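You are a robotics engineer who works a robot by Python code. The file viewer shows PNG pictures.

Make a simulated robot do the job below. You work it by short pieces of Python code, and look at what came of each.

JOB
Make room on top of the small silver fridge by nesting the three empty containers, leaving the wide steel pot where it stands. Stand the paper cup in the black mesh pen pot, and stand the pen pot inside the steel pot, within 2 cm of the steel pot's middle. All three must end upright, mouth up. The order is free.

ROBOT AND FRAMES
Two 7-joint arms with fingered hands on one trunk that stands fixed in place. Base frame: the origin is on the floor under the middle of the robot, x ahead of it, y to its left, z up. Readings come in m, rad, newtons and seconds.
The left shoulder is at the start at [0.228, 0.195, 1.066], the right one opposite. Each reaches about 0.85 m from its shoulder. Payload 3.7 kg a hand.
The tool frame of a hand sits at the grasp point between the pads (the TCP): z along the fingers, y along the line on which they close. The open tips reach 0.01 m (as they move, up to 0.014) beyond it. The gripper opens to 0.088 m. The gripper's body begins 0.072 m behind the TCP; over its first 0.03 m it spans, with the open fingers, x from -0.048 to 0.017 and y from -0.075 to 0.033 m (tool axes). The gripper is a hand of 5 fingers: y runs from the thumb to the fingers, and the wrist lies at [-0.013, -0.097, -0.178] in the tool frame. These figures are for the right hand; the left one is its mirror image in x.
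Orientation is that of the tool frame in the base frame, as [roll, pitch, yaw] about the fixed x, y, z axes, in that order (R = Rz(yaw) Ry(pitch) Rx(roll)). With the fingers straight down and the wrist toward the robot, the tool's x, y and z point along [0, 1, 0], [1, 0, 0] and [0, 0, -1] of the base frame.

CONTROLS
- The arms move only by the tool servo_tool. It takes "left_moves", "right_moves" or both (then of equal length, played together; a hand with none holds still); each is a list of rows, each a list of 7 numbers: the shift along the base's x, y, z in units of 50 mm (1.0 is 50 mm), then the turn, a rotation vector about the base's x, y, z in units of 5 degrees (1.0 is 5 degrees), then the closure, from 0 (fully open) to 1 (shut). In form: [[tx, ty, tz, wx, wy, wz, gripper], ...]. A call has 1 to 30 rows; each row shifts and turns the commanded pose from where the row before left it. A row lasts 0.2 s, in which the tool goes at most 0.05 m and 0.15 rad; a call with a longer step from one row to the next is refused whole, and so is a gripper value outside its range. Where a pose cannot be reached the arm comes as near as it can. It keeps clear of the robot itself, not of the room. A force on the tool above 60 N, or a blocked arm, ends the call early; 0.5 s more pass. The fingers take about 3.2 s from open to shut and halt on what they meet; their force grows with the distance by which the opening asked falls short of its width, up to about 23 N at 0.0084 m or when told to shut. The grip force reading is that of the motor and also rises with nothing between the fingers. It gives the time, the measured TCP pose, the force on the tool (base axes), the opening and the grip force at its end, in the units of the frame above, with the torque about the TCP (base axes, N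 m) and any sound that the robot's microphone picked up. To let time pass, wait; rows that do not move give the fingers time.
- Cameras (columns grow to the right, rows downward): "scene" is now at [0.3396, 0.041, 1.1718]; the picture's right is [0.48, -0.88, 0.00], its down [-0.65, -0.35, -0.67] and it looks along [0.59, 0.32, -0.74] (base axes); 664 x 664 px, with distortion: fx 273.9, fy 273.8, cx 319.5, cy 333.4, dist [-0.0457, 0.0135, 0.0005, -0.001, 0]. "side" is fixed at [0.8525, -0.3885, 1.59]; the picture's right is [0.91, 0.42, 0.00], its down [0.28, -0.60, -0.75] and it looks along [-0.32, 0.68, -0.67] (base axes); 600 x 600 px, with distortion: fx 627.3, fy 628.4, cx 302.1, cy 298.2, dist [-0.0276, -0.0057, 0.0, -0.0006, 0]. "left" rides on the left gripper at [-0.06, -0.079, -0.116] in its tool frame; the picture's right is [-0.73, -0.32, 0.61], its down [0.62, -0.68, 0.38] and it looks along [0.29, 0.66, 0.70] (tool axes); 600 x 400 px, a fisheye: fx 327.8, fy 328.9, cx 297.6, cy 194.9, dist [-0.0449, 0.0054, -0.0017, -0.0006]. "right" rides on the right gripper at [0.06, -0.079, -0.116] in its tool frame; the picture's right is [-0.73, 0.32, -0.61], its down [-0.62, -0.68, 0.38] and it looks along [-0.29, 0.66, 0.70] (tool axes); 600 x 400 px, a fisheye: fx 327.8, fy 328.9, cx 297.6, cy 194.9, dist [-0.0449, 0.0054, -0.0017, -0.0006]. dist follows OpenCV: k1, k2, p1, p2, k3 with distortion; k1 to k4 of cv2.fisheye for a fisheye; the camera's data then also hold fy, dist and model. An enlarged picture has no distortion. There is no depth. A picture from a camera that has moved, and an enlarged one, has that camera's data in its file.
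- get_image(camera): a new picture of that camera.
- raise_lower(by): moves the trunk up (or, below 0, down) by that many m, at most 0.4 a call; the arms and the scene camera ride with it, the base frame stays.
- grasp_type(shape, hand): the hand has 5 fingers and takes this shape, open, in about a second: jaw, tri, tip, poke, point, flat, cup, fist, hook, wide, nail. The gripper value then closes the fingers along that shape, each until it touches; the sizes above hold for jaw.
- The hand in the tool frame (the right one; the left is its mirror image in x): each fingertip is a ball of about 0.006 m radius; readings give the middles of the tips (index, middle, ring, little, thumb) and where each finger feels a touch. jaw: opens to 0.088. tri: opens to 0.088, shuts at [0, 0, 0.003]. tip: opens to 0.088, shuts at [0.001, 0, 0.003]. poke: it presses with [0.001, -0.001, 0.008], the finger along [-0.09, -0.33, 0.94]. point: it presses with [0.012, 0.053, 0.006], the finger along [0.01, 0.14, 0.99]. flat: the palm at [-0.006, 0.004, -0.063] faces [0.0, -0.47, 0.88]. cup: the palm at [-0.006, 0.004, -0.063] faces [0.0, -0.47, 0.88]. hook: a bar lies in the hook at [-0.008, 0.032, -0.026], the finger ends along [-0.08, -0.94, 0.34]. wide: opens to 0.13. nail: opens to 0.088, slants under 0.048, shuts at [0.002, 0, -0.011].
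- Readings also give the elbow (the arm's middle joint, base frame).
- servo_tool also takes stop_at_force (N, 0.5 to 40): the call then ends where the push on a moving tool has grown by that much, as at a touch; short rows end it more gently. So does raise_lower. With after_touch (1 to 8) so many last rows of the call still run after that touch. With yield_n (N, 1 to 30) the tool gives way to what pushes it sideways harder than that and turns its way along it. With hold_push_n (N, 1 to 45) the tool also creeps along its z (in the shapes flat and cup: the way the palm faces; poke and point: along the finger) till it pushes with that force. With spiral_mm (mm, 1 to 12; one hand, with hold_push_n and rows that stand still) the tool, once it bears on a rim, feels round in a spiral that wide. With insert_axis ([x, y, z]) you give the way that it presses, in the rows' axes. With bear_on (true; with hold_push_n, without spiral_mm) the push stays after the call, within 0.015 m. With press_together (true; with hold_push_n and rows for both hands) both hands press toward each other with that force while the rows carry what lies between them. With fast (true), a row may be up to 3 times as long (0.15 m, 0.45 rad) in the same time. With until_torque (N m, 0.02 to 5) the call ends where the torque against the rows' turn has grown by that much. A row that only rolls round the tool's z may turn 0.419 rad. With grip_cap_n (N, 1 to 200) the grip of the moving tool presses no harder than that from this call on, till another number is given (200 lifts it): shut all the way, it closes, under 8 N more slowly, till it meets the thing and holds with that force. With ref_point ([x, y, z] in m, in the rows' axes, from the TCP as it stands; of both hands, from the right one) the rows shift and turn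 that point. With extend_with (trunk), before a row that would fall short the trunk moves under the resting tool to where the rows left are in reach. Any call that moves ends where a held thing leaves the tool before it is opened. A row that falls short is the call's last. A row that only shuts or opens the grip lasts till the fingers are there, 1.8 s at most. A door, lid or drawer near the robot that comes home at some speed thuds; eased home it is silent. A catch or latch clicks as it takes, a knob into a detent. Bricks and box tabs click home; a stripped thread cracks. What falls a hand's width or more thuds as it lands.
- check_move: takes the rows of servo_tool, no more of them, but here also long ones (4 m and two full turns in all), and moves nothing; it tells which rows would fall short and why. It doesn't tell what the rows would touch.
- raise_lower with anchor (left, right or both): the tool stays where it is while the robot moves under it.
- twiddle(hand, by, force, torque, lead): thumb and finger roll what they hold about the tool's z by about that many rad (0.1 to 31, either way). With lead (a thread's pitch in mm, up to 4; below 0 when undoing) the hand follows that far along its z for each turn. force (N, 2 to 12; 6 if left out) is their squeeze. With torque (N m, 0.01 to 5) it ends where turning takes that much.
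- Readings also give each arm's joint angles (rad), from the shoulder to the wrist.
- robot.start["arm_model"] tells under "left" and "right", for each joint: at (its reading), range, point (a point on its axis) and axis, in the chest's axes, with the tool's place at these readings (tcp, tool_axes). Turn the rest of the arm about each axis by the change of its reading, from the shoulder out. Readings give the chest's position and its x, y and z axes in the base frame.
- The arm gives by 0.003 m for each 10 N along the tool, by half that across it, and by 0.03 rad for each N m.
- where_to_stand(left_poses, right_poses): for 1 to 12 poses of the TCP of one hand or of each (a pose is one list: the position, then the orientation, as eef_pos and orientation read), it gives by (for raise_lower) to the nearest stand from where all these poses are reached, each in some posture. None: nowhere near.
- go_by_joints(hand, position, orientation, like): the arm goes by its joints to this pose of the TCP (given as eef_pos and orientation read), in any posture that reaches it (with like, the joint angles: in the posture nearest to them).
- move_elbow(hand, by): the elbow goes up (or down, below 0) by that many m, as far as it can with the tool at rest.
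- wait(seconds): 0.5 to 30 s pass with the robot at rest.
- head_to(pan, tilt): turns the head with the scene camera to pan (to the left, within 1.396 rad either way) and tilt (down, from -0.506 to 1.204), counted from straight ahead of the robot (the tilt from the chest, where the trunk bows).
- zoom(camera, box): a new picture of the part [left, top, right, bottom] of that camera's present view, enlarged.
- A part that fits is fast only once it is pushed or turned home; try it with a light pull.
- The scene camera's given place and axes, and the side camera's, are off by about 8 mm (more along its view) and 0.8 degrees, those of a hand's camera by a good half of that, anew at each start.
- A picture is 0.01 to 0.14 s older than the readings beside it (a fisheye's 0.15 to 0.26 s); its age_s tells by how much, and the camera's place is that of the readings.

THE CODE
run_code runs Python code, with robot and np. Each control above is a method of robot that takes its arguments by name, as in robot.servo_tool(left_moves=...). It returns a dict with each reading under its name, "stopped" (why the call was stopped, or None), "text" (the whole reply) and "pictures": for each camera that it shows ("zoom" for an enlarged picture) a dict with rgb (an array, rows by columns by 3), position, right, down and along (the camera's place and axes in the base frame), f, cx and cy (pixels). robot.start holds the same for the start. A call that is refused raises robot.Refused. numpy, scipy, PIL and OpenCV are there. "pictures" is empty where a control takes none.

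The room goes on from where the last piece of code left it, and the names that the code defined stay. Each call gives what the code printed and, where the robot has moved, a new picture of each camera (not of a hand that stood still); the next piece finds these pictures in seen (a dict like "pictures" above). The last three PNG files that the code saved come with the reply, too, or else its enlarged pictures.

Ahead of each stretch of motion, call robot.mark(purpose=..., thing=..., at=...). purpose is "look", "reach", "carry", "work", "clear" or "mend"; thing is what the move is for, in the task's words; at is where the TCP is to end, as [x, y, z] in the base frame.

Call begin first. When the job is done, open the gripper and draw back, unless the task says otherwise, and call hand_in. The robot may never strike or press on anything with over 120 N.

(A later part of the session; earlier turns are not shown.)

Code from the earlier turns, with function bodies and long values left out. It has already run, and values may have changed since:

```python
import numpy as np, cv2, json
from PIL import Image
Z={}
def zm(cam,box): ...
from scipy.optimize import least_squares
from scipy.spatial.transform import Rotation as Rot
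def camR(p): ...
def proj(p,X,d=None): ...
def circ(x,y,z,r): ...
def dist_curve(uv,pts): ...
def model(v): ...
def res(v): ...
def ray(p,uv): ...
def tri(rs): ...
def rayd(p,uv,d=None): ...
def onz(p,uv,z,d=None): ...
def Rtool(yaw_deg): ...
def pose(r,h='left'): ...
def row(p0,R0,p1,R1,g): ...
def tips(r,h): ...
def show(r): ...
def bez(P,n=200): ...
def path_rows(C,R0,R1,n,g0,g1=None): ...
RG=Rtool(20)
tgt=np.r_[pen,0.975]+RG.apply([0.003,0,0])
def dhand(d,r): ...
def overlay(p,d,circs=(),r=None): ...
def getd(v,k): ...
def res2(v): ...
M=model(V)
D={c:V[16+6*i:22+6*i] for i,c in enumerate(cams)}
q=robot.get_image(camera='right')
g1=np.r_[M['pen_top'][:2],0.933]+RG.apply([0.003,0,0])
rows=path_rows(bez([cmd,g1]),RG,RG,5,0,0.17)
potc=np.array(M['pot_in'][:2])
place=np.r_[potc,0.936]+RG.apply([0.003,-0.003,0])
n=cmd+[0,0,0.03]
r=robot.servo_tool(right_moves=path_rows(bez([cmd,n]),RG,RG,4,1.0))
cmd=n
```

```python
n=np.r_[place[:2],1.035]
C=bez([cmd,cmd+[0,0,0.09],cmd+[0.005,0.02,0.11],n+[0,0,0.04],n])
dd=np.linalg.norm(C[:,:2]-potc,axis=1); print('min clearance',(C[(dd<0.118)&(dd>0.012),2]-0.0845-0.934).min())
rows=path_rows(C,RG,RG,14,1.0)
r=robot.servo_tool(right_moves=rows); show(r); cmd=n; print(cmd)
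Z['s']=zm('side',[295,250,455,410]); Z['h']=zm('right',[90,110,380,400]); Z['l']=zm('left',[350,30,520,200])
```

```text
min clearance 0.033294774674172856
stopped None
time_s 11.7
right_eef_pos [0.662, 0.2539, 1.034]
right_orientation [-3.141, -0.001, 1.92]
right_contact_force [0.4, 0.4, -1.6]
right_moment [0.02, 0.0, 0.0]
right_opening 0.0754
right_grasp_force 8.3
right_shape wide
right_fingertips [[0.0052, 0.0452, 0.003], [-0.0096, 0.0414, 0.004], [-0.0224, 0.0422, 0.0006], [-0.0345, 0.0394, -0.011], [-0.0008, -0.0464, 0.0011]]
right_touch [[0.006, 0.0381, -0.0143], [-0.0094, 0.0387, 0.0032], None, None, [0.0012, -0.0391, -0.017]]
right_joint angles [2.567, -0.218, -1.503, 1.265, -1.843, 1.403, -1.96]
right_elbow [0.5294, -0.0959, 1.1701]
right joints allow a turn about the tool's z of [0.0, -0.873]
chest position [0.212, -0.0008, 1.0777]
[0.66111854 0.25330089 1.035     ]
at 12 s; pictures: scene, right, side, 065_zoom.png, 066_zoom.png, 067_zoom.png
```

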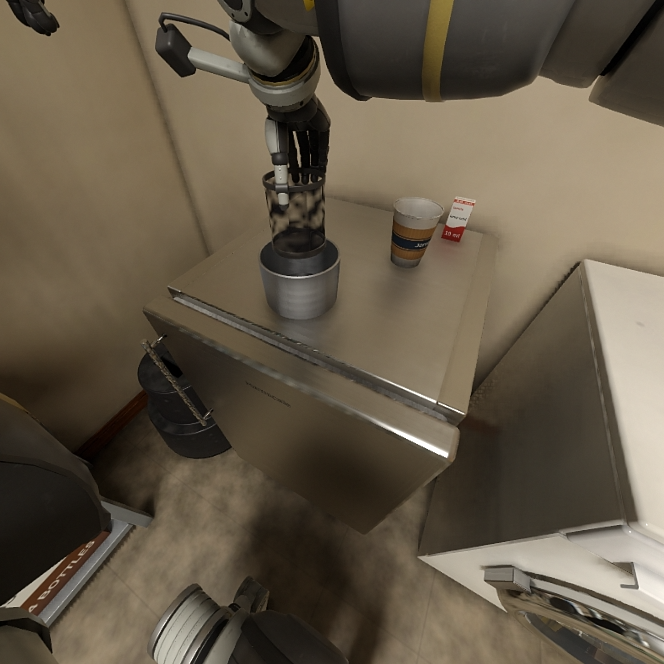

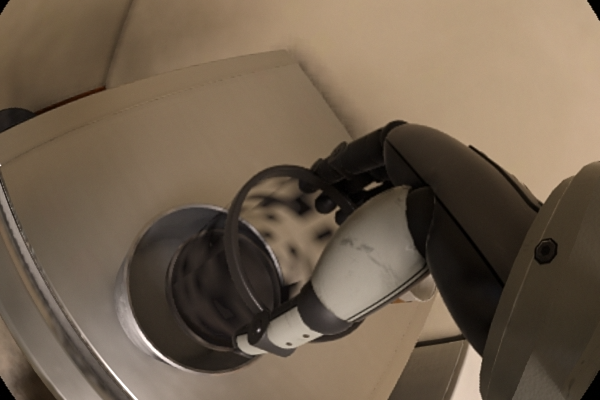

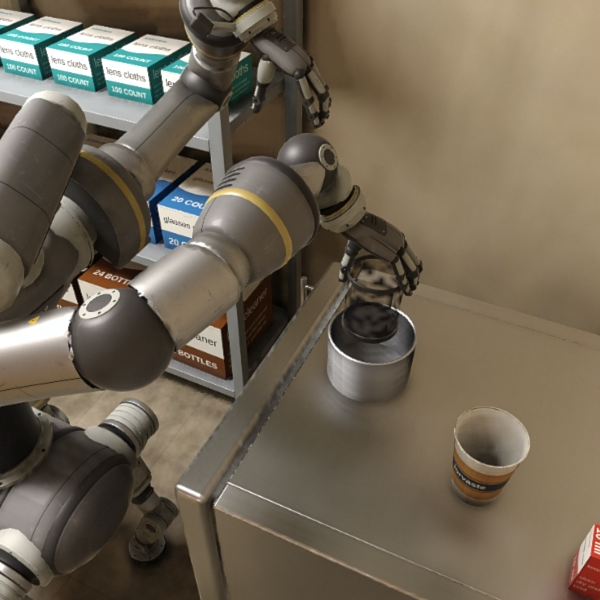

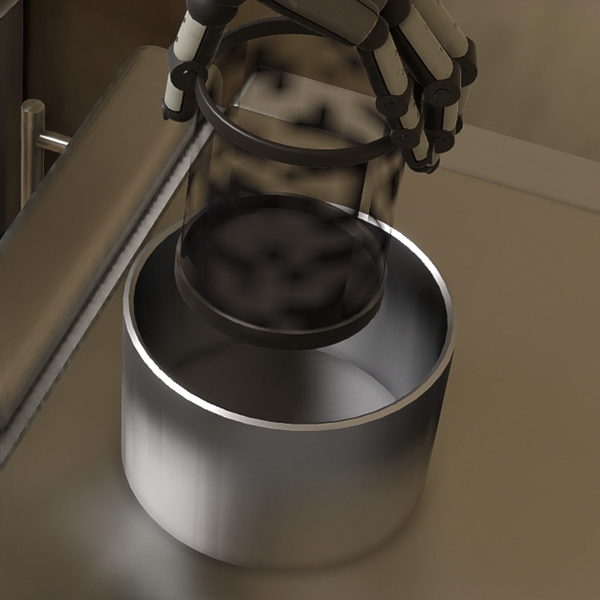

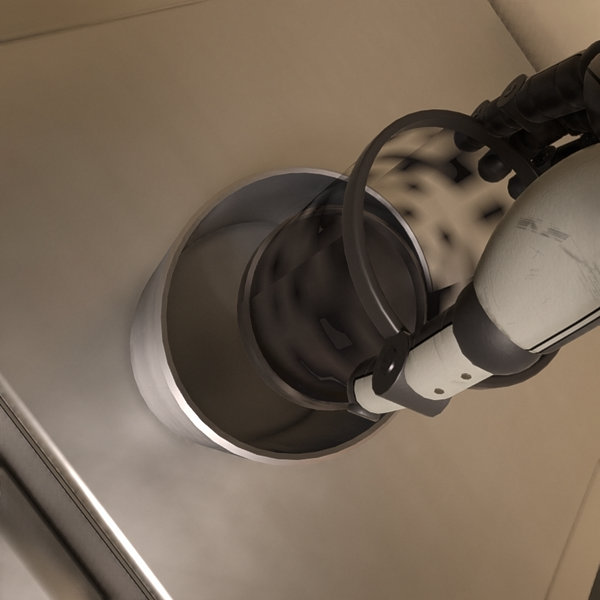

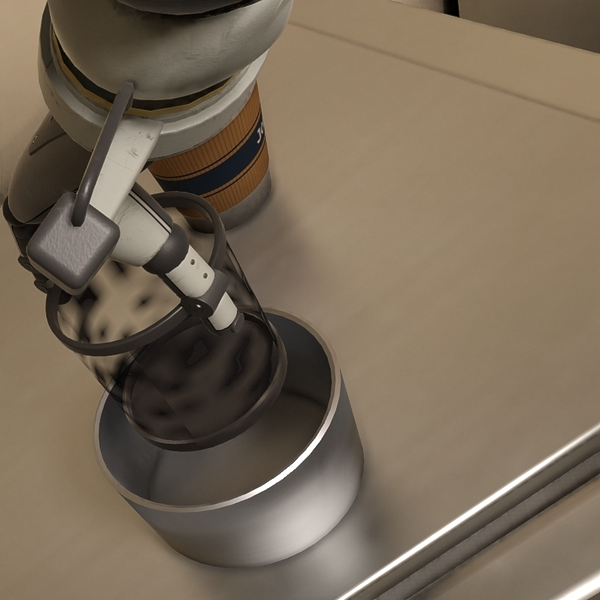

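```python
Z['c']=zm('scene',[230,150,370,290])
def circ3(c,Rm,h,rad): return np.array(c)+Rm.apply(circ(0,0,h,rad))
def fitobj(ob,shape,x0):
    def f(v):
        Rm=Rot.from_rotvec([v[3],v[4],0]); o=[]
        for p,d,nm,pts in ob: o+=list(dist_curve(proj(p,circ3(v[:3],Rm,*shape[nm]),d),pts)/2)
        return np.array(o)
    s=least_squares(f,np.r_[x0,0,0],x_scale=0.01,loss='soft_l1'); v=s.x; Rm=Rot.from_rotvec([v[3],v[4],0])
    print('base',v[:3].round(4),'top',(v[:3]+Rm.apply([0,0,shape['top'][0]])).round(4),'tilt xy',np.degrees(v[3:]).round(1),'res',s.fun.round(1))
    return v[:3],Rm
PEN=dict(top=(0.0967,0.0411),bot=(0,0.0404),low=(0.0915,0.0409))
dr=dhand(D['right'],r)
ob=[(Z['s'],D['side'],'bot',[(285,349),(178,290),(375,312),(220,333)]),(Z['s'],D['side'],'low',[(305,166),(225,138)]),(Z['s'],D['side'],'top',[(270,18)]),
(Z['l'],D['left'],'bot',[(185,450),(250,425),(285,372)]),(Z['l'],D['left'],'low',[(100,356)]),(Z['l'],D['left'],'top',[(46,310),(185,192),(226,235)]),
(Z['h'],dr,'bot',[(237,305),(320,409),(262,372)]),(Z['h'],dr,'top',[(343,225),(435,110),(365,305)])]
b,Rm=fitobj(ob,PEN,[0.665,0.25,0.95])
cs=[circ3(b,Rm,*PEN[k]) for k in ['top','bot']]+[M['pot_in']]
Image.fromarray(np.hstack([overlay(Z['s'],D['side'],cs,r),overlay(Z['h'],dr,cs,r)])).save('a.png')
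Image.fromarray(np.hstack([overlay(Z['l'],D['left'],cs,r),cv2.resize(overlay(Z['c'],D['scene'],cs,r),(600,600))])).save('b.png')
```

```text
base [0.6614 0.2466 0.9525] top [0.6613 0.2506 1.0492] tilt xy [-2.4 -0. ] res [-0.3  0.8 -0.9  0.3  2.1  0.3 -1.1 -1.3 -2.4 -1.6 -2.6  2.1  1.9 -1.1
  1.8  0.6 -0.7  1.3  0.5  0.5]
at 12 s; pictures: a.png, b.png
```

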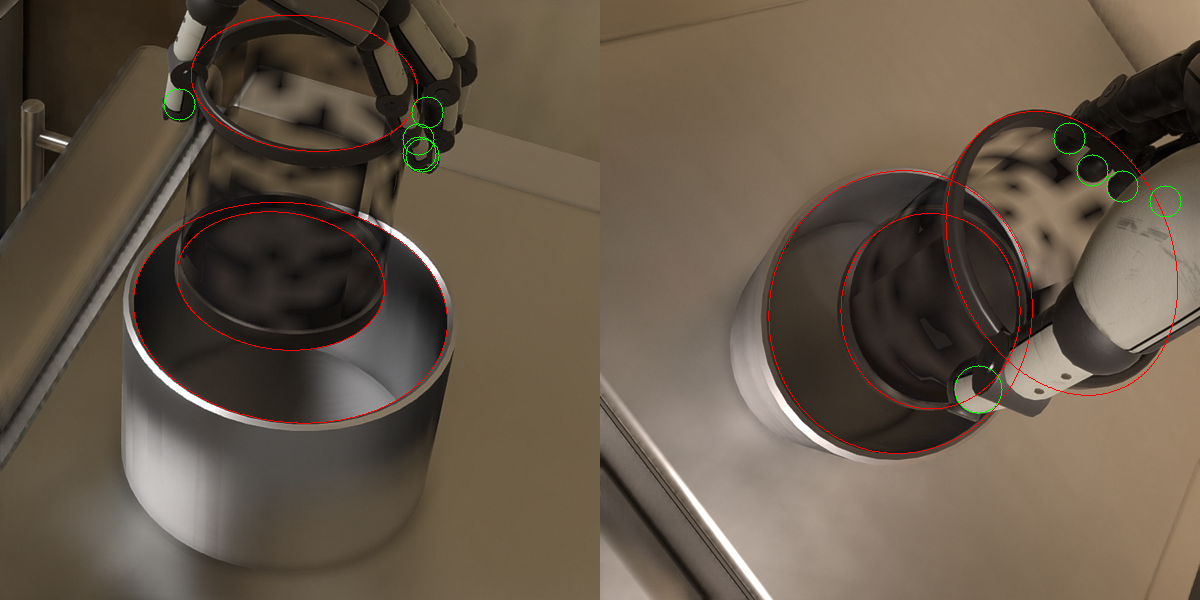

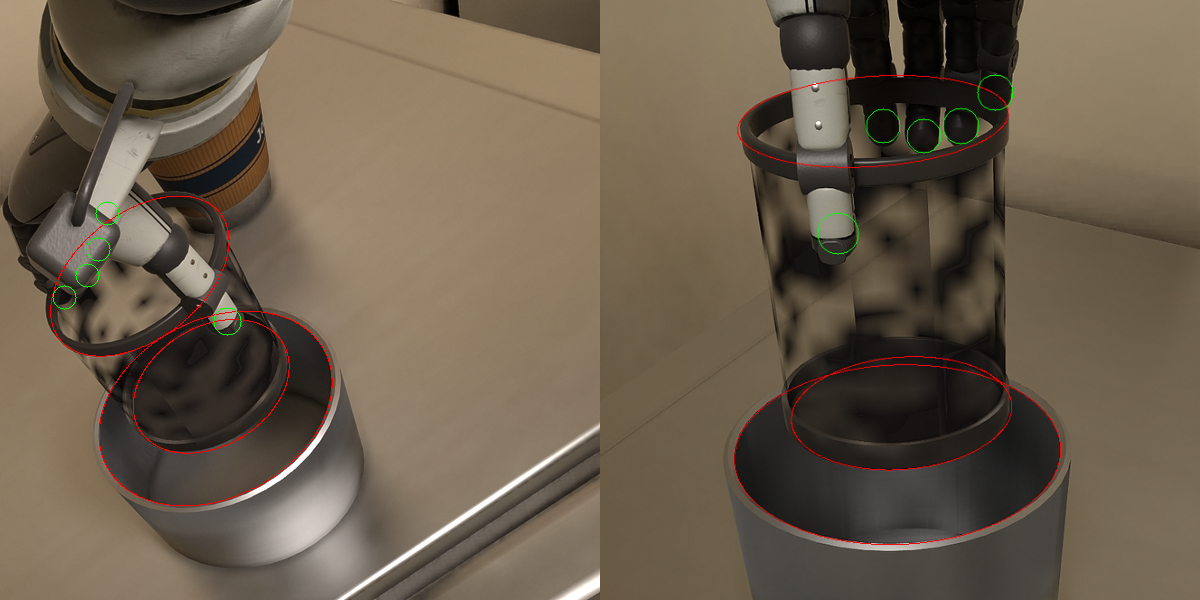

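```python
f=lambda z: np.r_[dist_curve(proj(Z['left_pot'],circ(*potc,z[0],0.062),D['left']),[(340,242),(128,420)]),dist_curve(proj(Z['scene_pot'],circ(*potc,z[0],0.062),D['scene']),[(345,311)]),dist_curve(proj(Z['side_pot'],circ(*potc,z[0],0.062),D['side']),[(275,246)])]
print('pot floor',least_squares(f,[0.853]).x)
n=np.r_[cmd[:2]+[0.003,0.003],0.945]
robot.mark(purpose='carry',thing='black mesh pen pot',at=[float(n[0]),float(n[1]),0.935])
r=robot.servo_tool(right_moves=path_rows(bez([cmd,np.r_[n[:2],1.01],n]),RG,RG,8,1.0)); show(r); cmd=n
if r['stopped'] is None and abs(r['right_contact_force'][2])<4:
    r=robot.servo_tool(right_moves=[[0,0,-0.003/0.05,0,0,0,1.0]]*2+[[0,0,-0.0015/0.05,0,0,0,1.0]]*5,stop_at_force=2.5); show(r)
Z['s']=zm('side',[305,280,435,410]); Z['c']=zm('scene',[240,205,360,325])
```

```text
pot floor [0.85075117]
stopped None
time_s 13.6
right_eef_pos [0.6646, 0.2557, 0.9429]
right_orientation [-3.141, -0.001, 1.92]
right_contact_force [0.0, 0.0, -1.7]
right_moment [0.0, -0.03, -0.01]
right_opening 0.0747
right_grasp_force 7.7
right_shape wide
right_fingertips [[0.0052, 0.0452, 0.003], [-0.0084, 0.0433, 0.004], [-0.0224, 0.0422, 0.0006], [-0.0345, 0.0394, -0.011], [-0.0008, -0.0464, 0.0011]]
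right_touch [[0.0067, 0.0384, -0.0134], [-0.0088, 0.0382, 0.0028], None, None, [0.0009, -0.0385, -0.0173]]
right_joint angles [2.438, -0.209, -1.628, 1.349, -1.965, 1.306, -1.843]
right_elbow [0.5417, -0.0965, 1.13]
right joints allow a turn about the tool's z of [0.349, -0.873]
chest position [0.2119, -0.0007, 1.0778]
stopped stopped in row 6 (right hand): the force on the tool changed by as much as was asked; the commanded pose now lies on the row's line, as far along as the tool got
time_s 15.2
right_eef_pos [0.6646, 0.2547, 0.9367]
right_orientation [3.14, -0.001, 1.92]
right_contact_force [0.9, -0.9, 0.7]
right_moment [0.02, -0.07, 0.0]
right_opening 0.0751
right_grasp_force 8.2
right_shape wide
right_fingertips [[0.004, 0.0471, 0.0027], [-0.0084, 0.0433, 0.004], [-0.0224, 0.0422, 0.0006], [-0.0345, 0.0394, -0.011], [0.0001, -0.0444, 0.0016]]
right_touch [[0.0057, 0.0388, -0.0141], [-0.0093, 0.0394, 0.0037], None, None, [0.001, -0.0384, -0.0168]]
right_joint angles [2.429, -0.213, -1.639, 1.349, -1.976, 1.299, -1.834]
right_elbow [0.5421, -0.092, 1.1277]
right joints allow a turn about the tool's z of [0.349, -0.873]
chest position [0.2118, -0.0008, 1.0778]
stopped in row 6 (right hand) the force on the tool changed by as much as was asked; the commanded pose now lies on the row's line, as far along as the tool got
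at 15 s; pictures: scene, right, side, 072_zoom.png, 073_zoom.png
```

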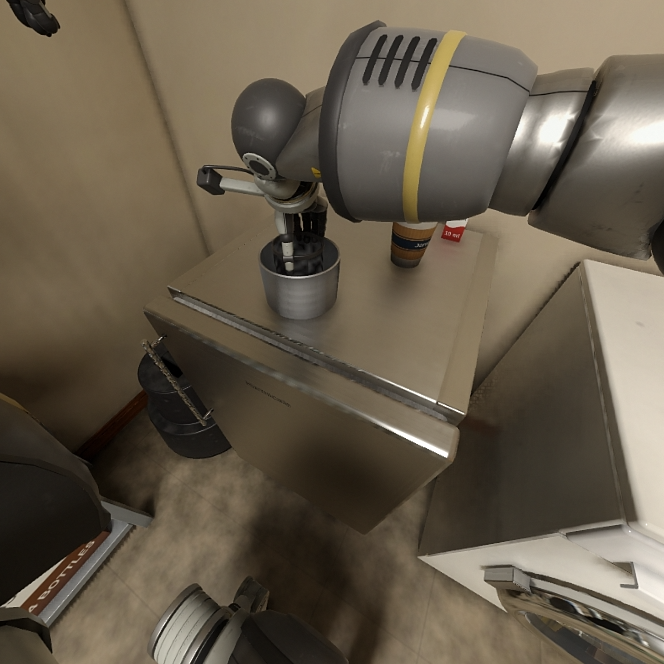

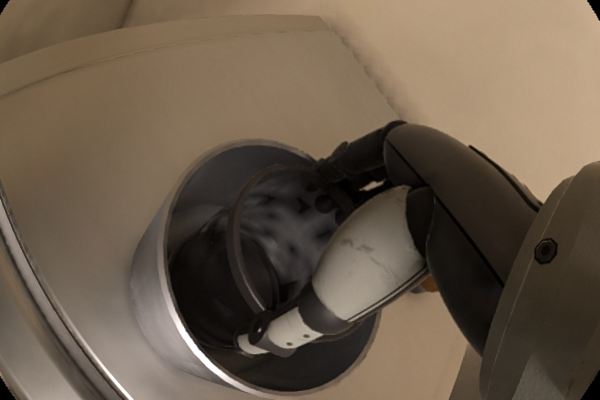

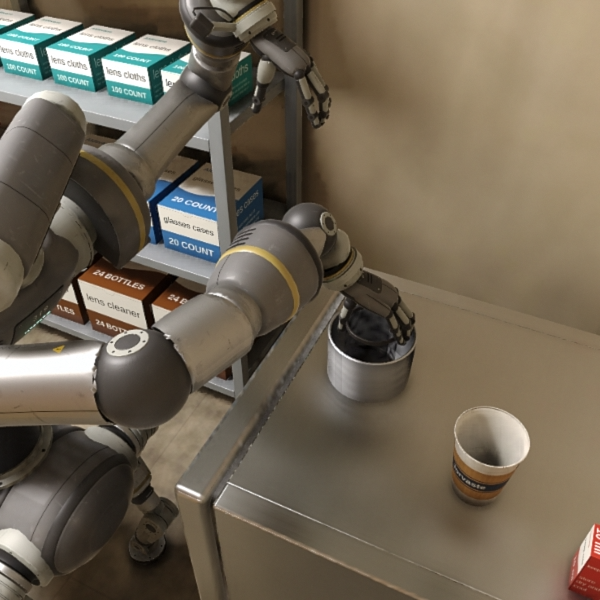

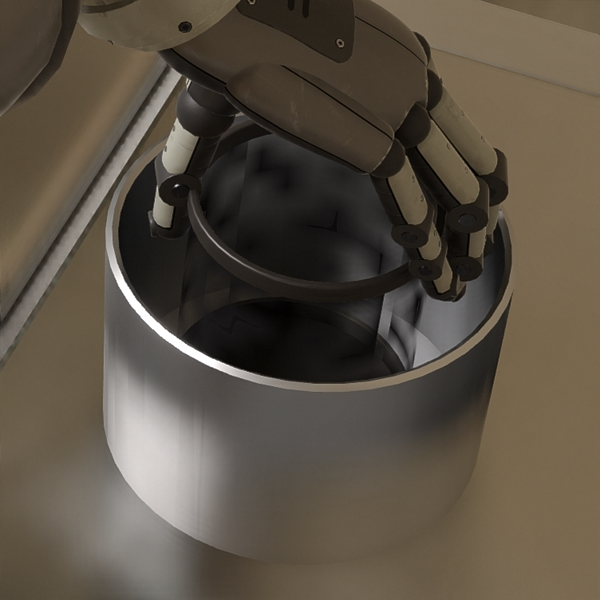

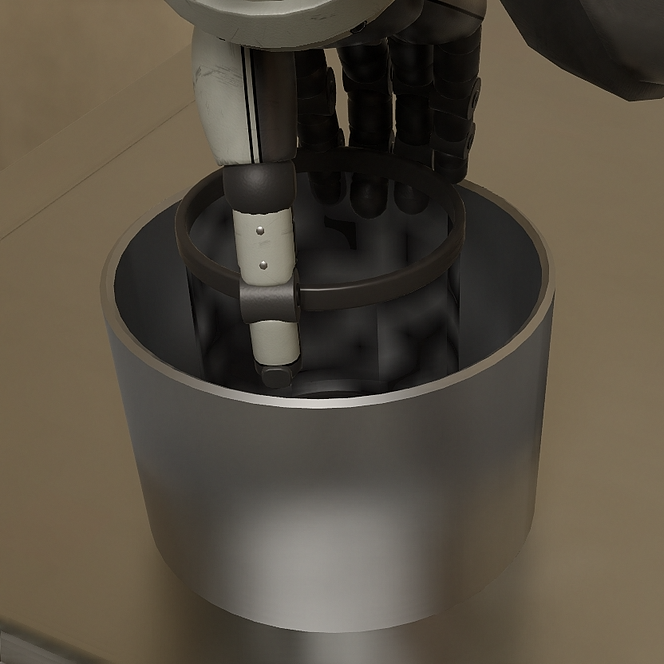

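```python
p,R=pose(r,'right'); cmd=np.r_[cmd[:2],p[2]]
n=cmd+[0,0,0.05]
robot.mark(purpose='clear',thing='black mesh pen pot',at=[float(a) for a in n])
r=robot.servo_tool(right_moves=[[0,0,0,0,0,0,0.265]]); show(r)
if r['right_opening']>0.09:
    r=robot.servo_tool(right_moves=path_rows(bez([cmd,n]),RG,RG,5,0.265,0.12)); show(r); cmd=n
Z['s']=zm('side',[305,280,435,410]); Z['c']=zm('scene',[240,205,360,325])
```

```text
stopped None
time_s 16.9
right_eef_pos [0.6642, 0.2548, 0.9366]
right_orientation [-3.141, -0.001, 1.92]
right_contact_force [-1.6, -0.1, -0.6]
right_mean force [-0.47, -0.13, 0.45]
right_moment [0.01, -0.05, -0.03]
right_opening 0.0954
right_grasp_force 0.0
right_shape wide
right_fingertips [[0.0052, 0.0526, 0.0005], [-0.0088, 0.0525, 0.0017], [-0.0231, 0.0529, -0.0006], [-0.0367, 0.0509, -0.0178], [0.0009, -0.0542, -0.0016]]
right_touch [None, None, [-0.0264, 0.0572, 0.0016], None, None]
right_joint angles [2.428, -0.213, -1.639, 1.349, -1.974, 1.3, -1.834]
right_elbow [0.5421, -0.092, 1.1277]
right joints allow a turn about the tool's z of [0.349, -0.873]
chest position [0.2117, -0.0008, 1.0778]
stopped None
time_s 18.4
right_eef_pos [0.6652, 0.2546, 0.9865]
right_orientation [-3.141, -0.001, 1.92]
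right_contact_force [0.7, 0.2, -0.1]
right_moment [-0.01, 0.01, -0.02]
right_opening 0.1138
right_grasp_force 0.0
right_shape wide
right_fingertips [[0.005, 0.0616, -0.006], [-0.0088, 0.063, -0.0049], [-0.023, 0.0635, -0.0081], [-0.0359, 0.0598, -0.025], [-0.0002, -0.0631, -0.0054]]
right_joint angles [2.501, -0.211, -1.569, 1.314, -1.904, 1.351, -1.897]
right_elbow [0.5384, -0.097, 1.1532]
right joints allow a turn about the tool's z of [0.349, -0.873]
chest position [0.2118, -0.0009, 1.0778]
at 18 s; pictures: scene, right, side, 077_zoom.png, 078_zoom.png
```

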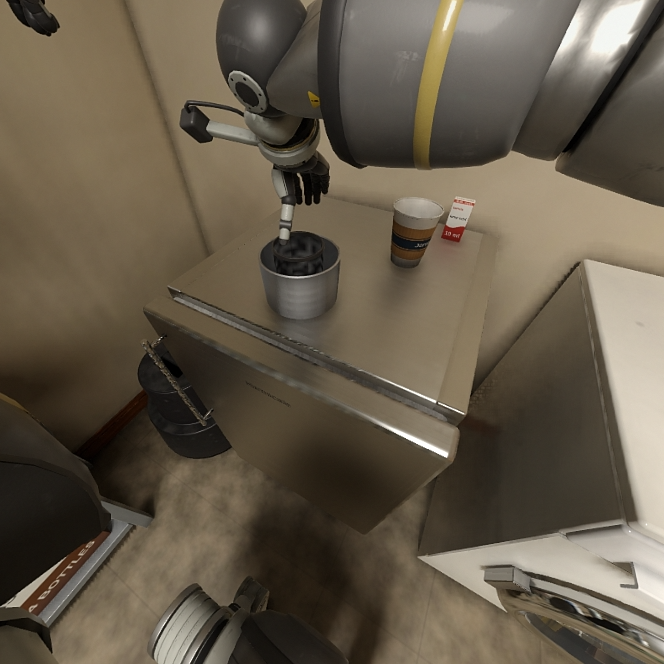

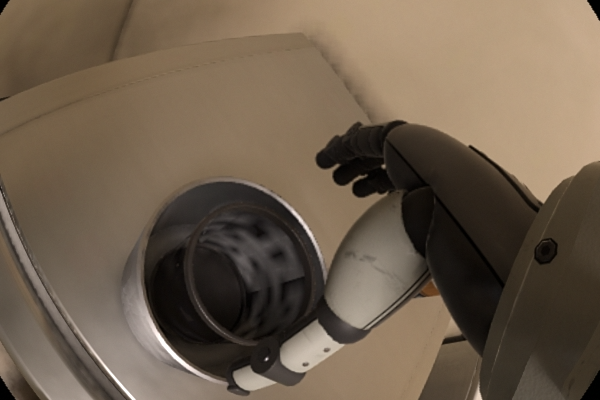

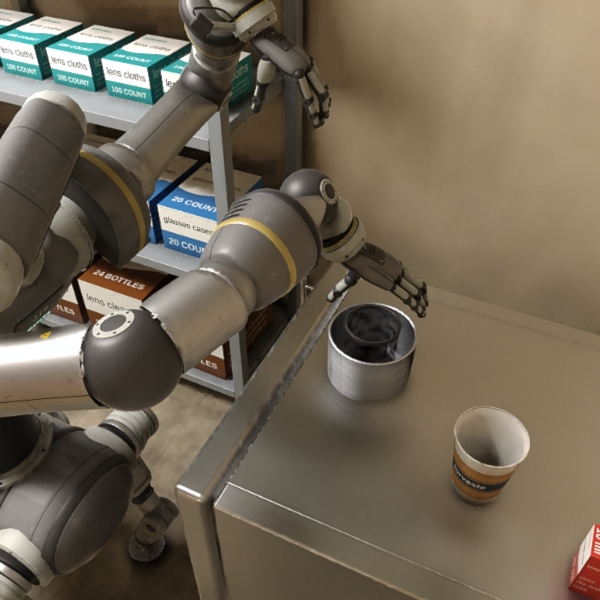

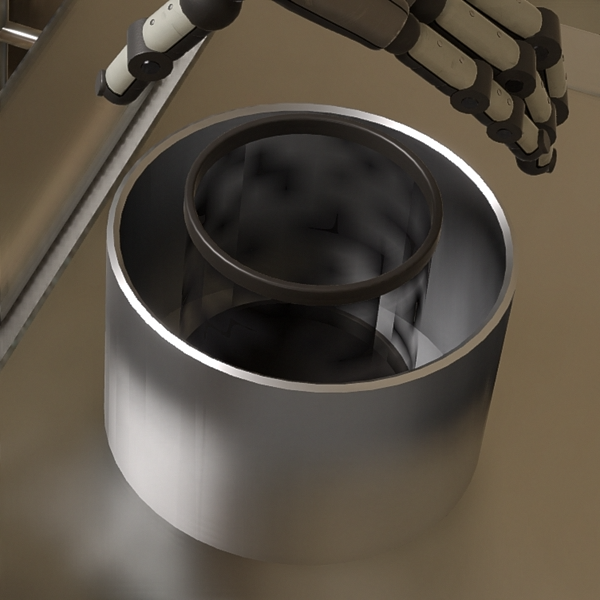

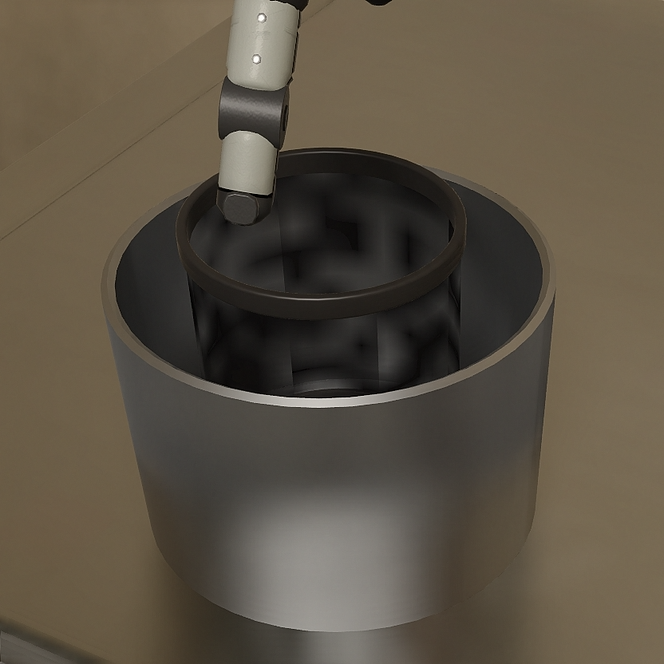

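```python
ob=[(Z['s'],D['side'],'top',[(184,197),(310,112),(442,212)]),(Z['s'],D['side'],'low',[(320,305)]),(Z['c'],D['scene'],'top',[(177,228),(325,148),(467,222)]),(Z['c'],D['scene'],'low',[(315,320)])]
def f(v): return np.concatenate([dist_curve(proj(p,circ(v[0],v[1],v[2]+PEN[nm][0],PEN[nm][1]),d),pts) for p,d,nm,pts in ob])
s=least_squares(f,[0.665,0.25,0.853]); pen2=s.x; print('pen base',pen2,s.fun.round(1),'off',np.linalg.norm(pen2[:2]-potc))
cupc=np.array(M['cup_top'][:2])
g2=np.r_[cupc,0.949]+RG.apply([0.003,0,0])
n=g2+[0,0,0.033]
rows=path_rows(bez([cmd,cmd+[0.05,-0.035,0.015],n+[-0.01,0.007,0.025],n]),RG,RG,11,0.12,0.03)
chk=robot.check_move(right_moves=rows+[[0,0,-0.66,0,0,0,0.03]])['text']; print(chk)
if chk.startswith('every row'):
    robot.mark(purpose='reach',thing='paper cup',at=[float(a) for a in g2])
    r=robot.servo_tool(right_moves=rows); show(r); cmd=n; print(cmd)
    dr=dhand(D['right'],r)
    Z['s']=zm('side',[410,355,570,515]); Z['h']=zm('right',[140,120,420,400]); Z['c']=zm('scene',[360,155,480,275]); Z['l']=zm('left',[360,0,460,80])
    cs=[M['cup_top'],M['cup_bot']]
    Image.fromarray(np.hstack([overlay(Z['s'],D['side'],cs,r),overlay(Z['h'],dr,cs,r)])).save('a.png')
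    Image.fromarray(np.hstack([overlay(Z['l'],D['left'],cs,r),cv2.resize(overlay(Z['c'],D['scene'],cs,r),(600,600))])).save('b.png')
```

```text
pen base [0.66413475 0.25204274 0.85362525] [-0.9  2.3 -0.3  0.1 -1.2  0.4 -0.   1.7] off 0.0009865061404689625
every row is in reach
right fingertips at the last pose, as now bent (base frame): [[0.923, 0.147, 0.955], [0.928, 0.135, 0.954], [0.933, 0.121, 0.957], [0.934, 0.108, 0.974], [0.807, 0.1, 0.956]]
stopped None
time_s 21.1
right_eef_pos [0.867, 0.1226, 0.9851]
right_orientation [3.142, 0.0, 1.921]
right_contact_force [-0.5, 0.3, -0.6]
right_moment [0.0, 0.0, 0.0]
right_opening 0.127
right_grasp_force 0.0
right_shape wide
right_fingertips [[0.0051, 0.0686, -0.0118], [-0.0095, 0.0696, -0.009], [-0.0227, 0.0693, -0.0111], [-0.038, 0.0647, -0.0314], [0.0, -0.0689, -0.0116]]
right_joint angles [2.384, -0.124, -1.531, 0.684, -1.791, 1.131, -2.627]
right_elbow [0.5516, -0.121, 1.119]
right joints allow a turn about the tool's z of [0.524, -0.175]
chest position [0.2118, -0.0006, 1.0778]
[0.8652572  0.12194483 0.982     ]
at 21 s; pictures: scene, right, side, a.png, b.png
```

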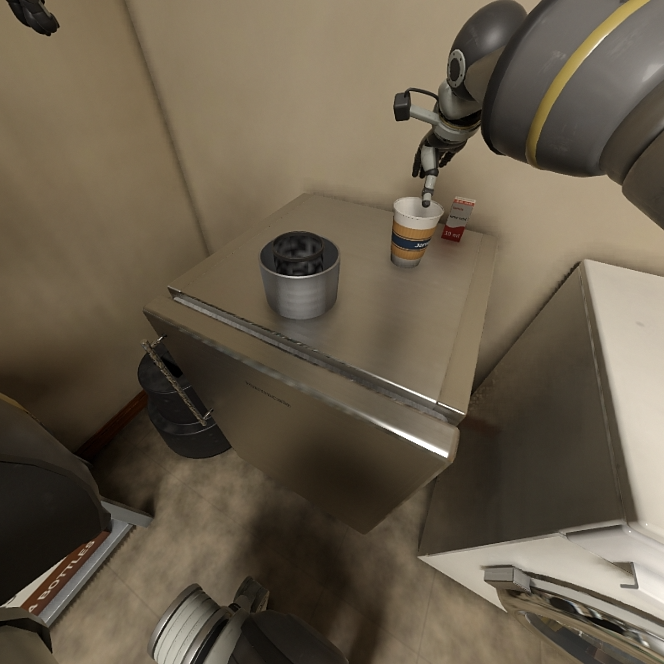

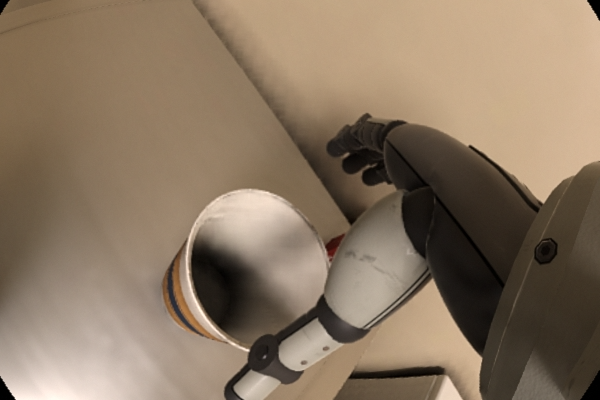

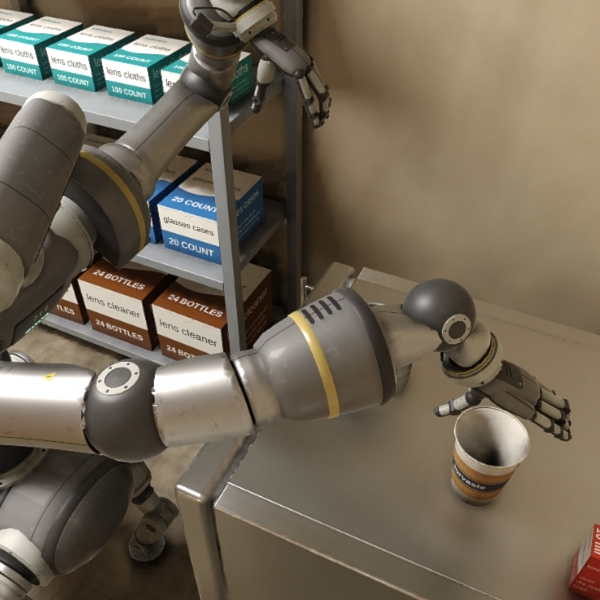

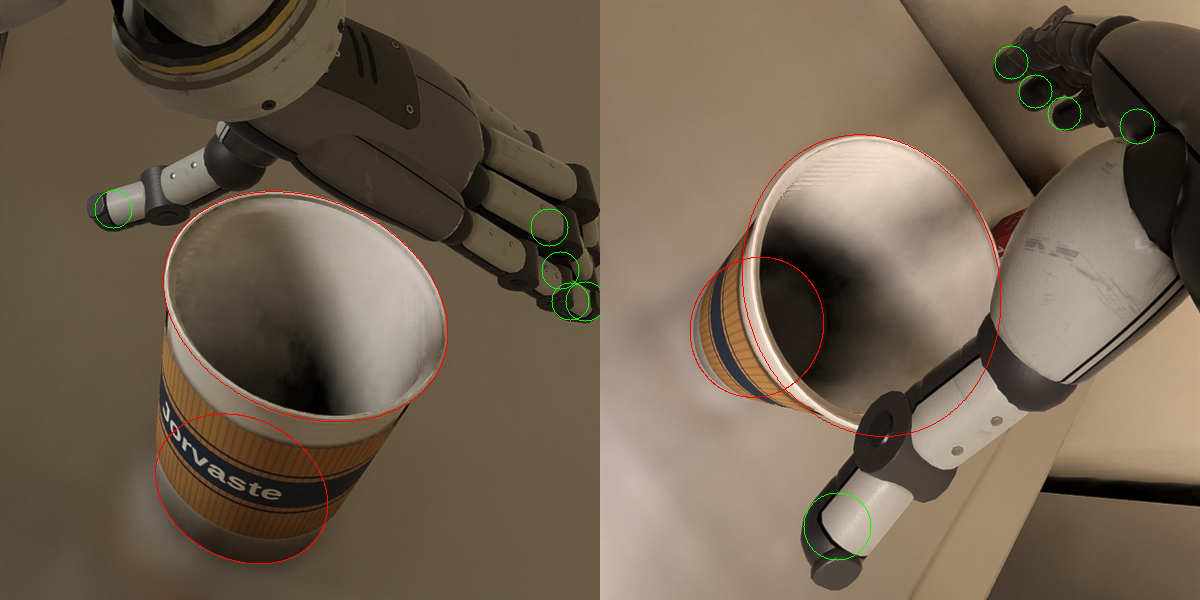

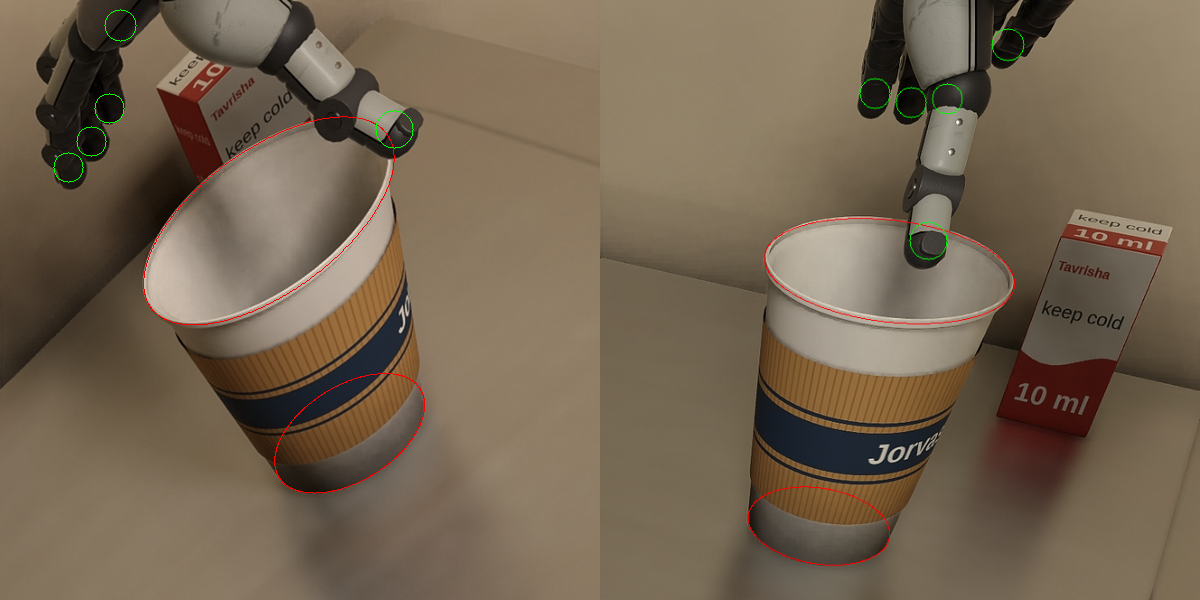

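```python
n=g2.copy()
robot.mark(purpose='reach',thing='paper cup',at=[float(a) for a in n])
r=robot.servo_tool(right_moves=path_rows(bez([cmd,n]),RG,RG,5,0.03,0.12),grip_cap_n=4); show(r); cmd=n
if r['stopped'] is None and not any(r.get('right_touch') or []) and abs(r['right_eef_pos'][2]-0.950)<0.003:
    r=robot.servo_tool(right_moves=[[0,0,0,0,0,0,1.0]],grip_cap_n=4); show(r)
Z['s']=zm('side',[410,355,570,515]); Z['h']=zm('right',[140,120,420,400]); Z['l']=zm('left',[360,0,460,80])
```

```text
stopped None
time_s 22.5
right_eef_pos [0.8664, 0.1225, 0.9502]
right_orientation [3.142, 0.0, 1.92]
right_contact_force [-0.1, -1.2, -0.4]
right_moment [0.03, 0.02, 0.01]
right_opening 0.1199
right_grasp_force 4.0
right_shape wide
right_fingertips [[0.0045, 0.064, -0.0073], [-0.0098, 0.0647, -0.0059], [-0.0233, 0.0643, -0.0085], [-0.0371, 0.0589, -0.0252], [0.0006, -0.0641, -0.0068]]
right_joint angles [2.334, -0.094, -1.564, 0.752, -1.827, 1.087, -2.569]
right_elbow [0.5547, -0.1325, 1.1007]
right joints allow a turn about the tool's z of [0.524, -0.175]
chest position [0.2119, -0.0008, 1.0778]
stopped None
time_s 25.0
right_eef_pos [0.8664, 0.1223, 0.9506]
right_orientation [3.142, 0.0, 1.92]
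right_contact_force [0.8, 0.7, 0.6]
right_mean force [0.0, 0.18, 0.02]
right_moment [-0.03, -0.01, 0.0]
right_opening 0.09
right_grasp_force 4.3
right_shape wide
right_fingertips [[0.0053, 0.0499, 0.0022], [-0.0081, 0.0408, 0.0033], [-0.0234, 0.0411, 0.0], [-0.0363, 0.0411, -0.0121], [-0.0003, -0.0515, -0.0001]]
right_touch [[0.0035, 0.0387, -0.0136], [-0.0089, 0.0369, 0.0032], None, None, [-0.0003, -0.047, -0.0123]]
right_joint angles [2.335, -0.094, -1.562, 0.75, -1.827, 1.087, -2.571]
right_elbow [0.5547, -0.1325, 1.1007]
right joints allow a turn about the tool's z of [0.524, -0.175]
chest position [0.2118, -0.0008, 1.0778]
at 25 s; pictures: scene, right, side, 089_zoom.png, 090_zoom.png, 091_zoom.png
```

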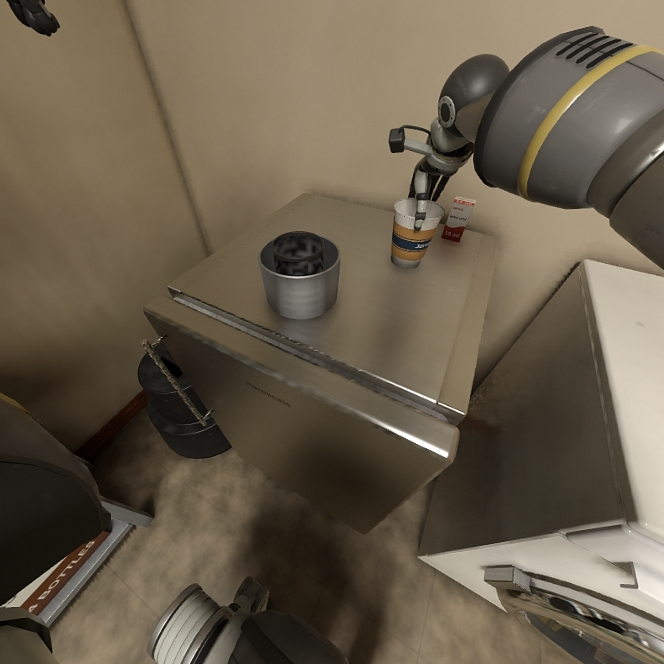

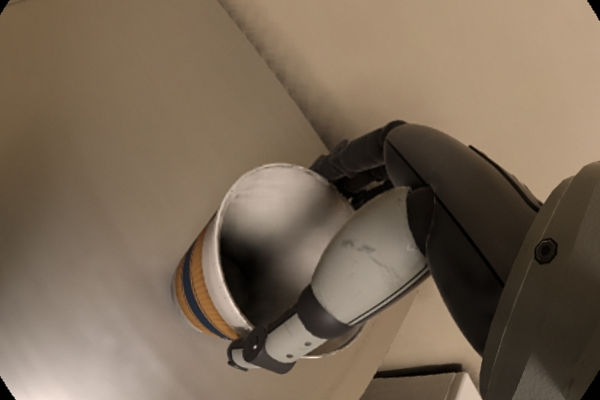

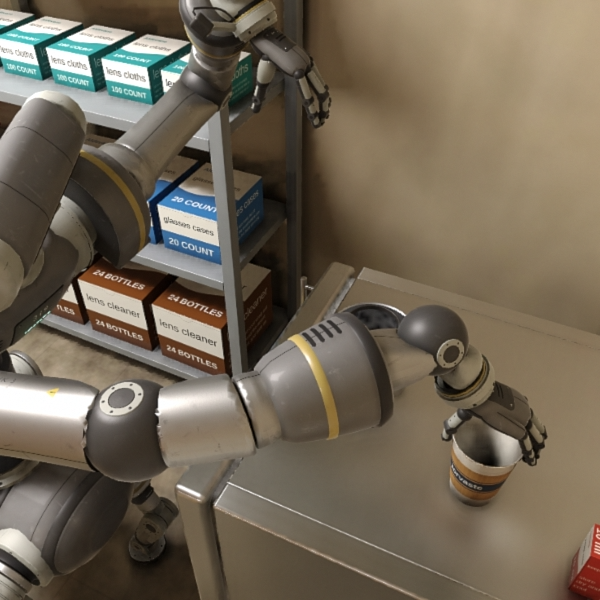

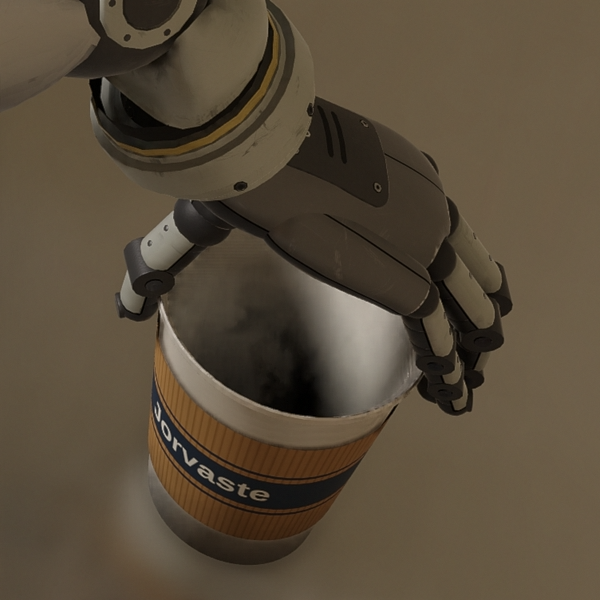

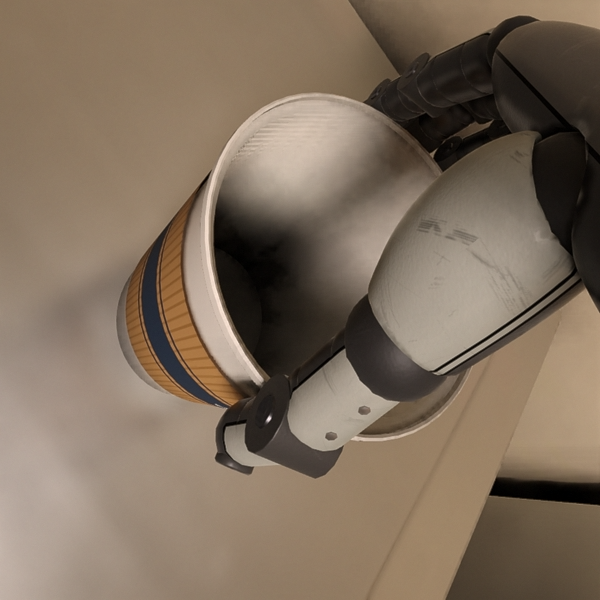

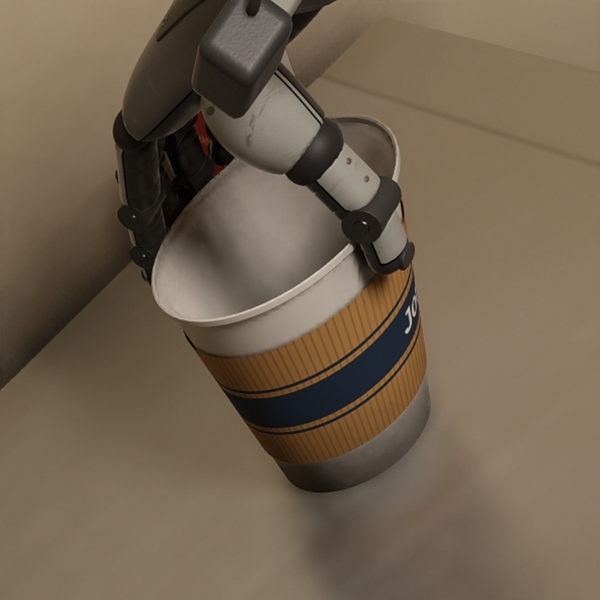

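```python
place2=np.r_[pen2[:2],0.99]+RG.apply([0.003,0.004,0])
robot.mark(purpose='carry',thing='paper cup',at=[float(a) for a in place2])
n=cmd+[-0.003,0.002,0.025]
r=robot.servo_tool(right_moves=path_rows(bez([cmd,cmd+[0,0,0.015],n]),RG,RG,4,1.0)); show(r); cmd=n
Z['s']=zm('side',[410,355,570,515]); Z['h']=zm('right',[140,120,420,400]); Z['l']=zm('left',[360,0,460,80])
```

```text
stopped None
time_s 26.1
right_eef_pos [0.8632, 0.1239, 0.9754]
right_orientation [3.142, 0.0, 1.922]
right_contact_force [0.5, -0.6, 0.0]
right_moment [0.01, 0.0, 0.01]
right_opening 0.086
right_grasp_force 3.8
right_shape wide
right_fingertips [[0.0053, 0.048, 0.0026], [-0.0086, 0.0394, 0.004], [-0.0234, 0.0386, 0.0], [-0.0359, 0.0408, -0.0121], [-0.0001, -0.0525, -0.0003]]
right_touch [[0.0041, 0.0368, -0.0126], [-0.0091, 0.035, 0.0031], None, None, [0.0001, -0.0466, -0.0124]]
right_joint angles [2.374, -0.105, -1.545, 0.738, -1.806, 1.122, -2.585]
right_elbow [0.5553, -0.1327, 1.1132]
right joints allow a turn about the tool's z of [0.524, -0.175]
chest position [0.2118, -0.0008, 1.0778]
at 26 s; pictures: scene, right, side, 094_zoom.png, 095_zoom.png, 096_zoom.png
```

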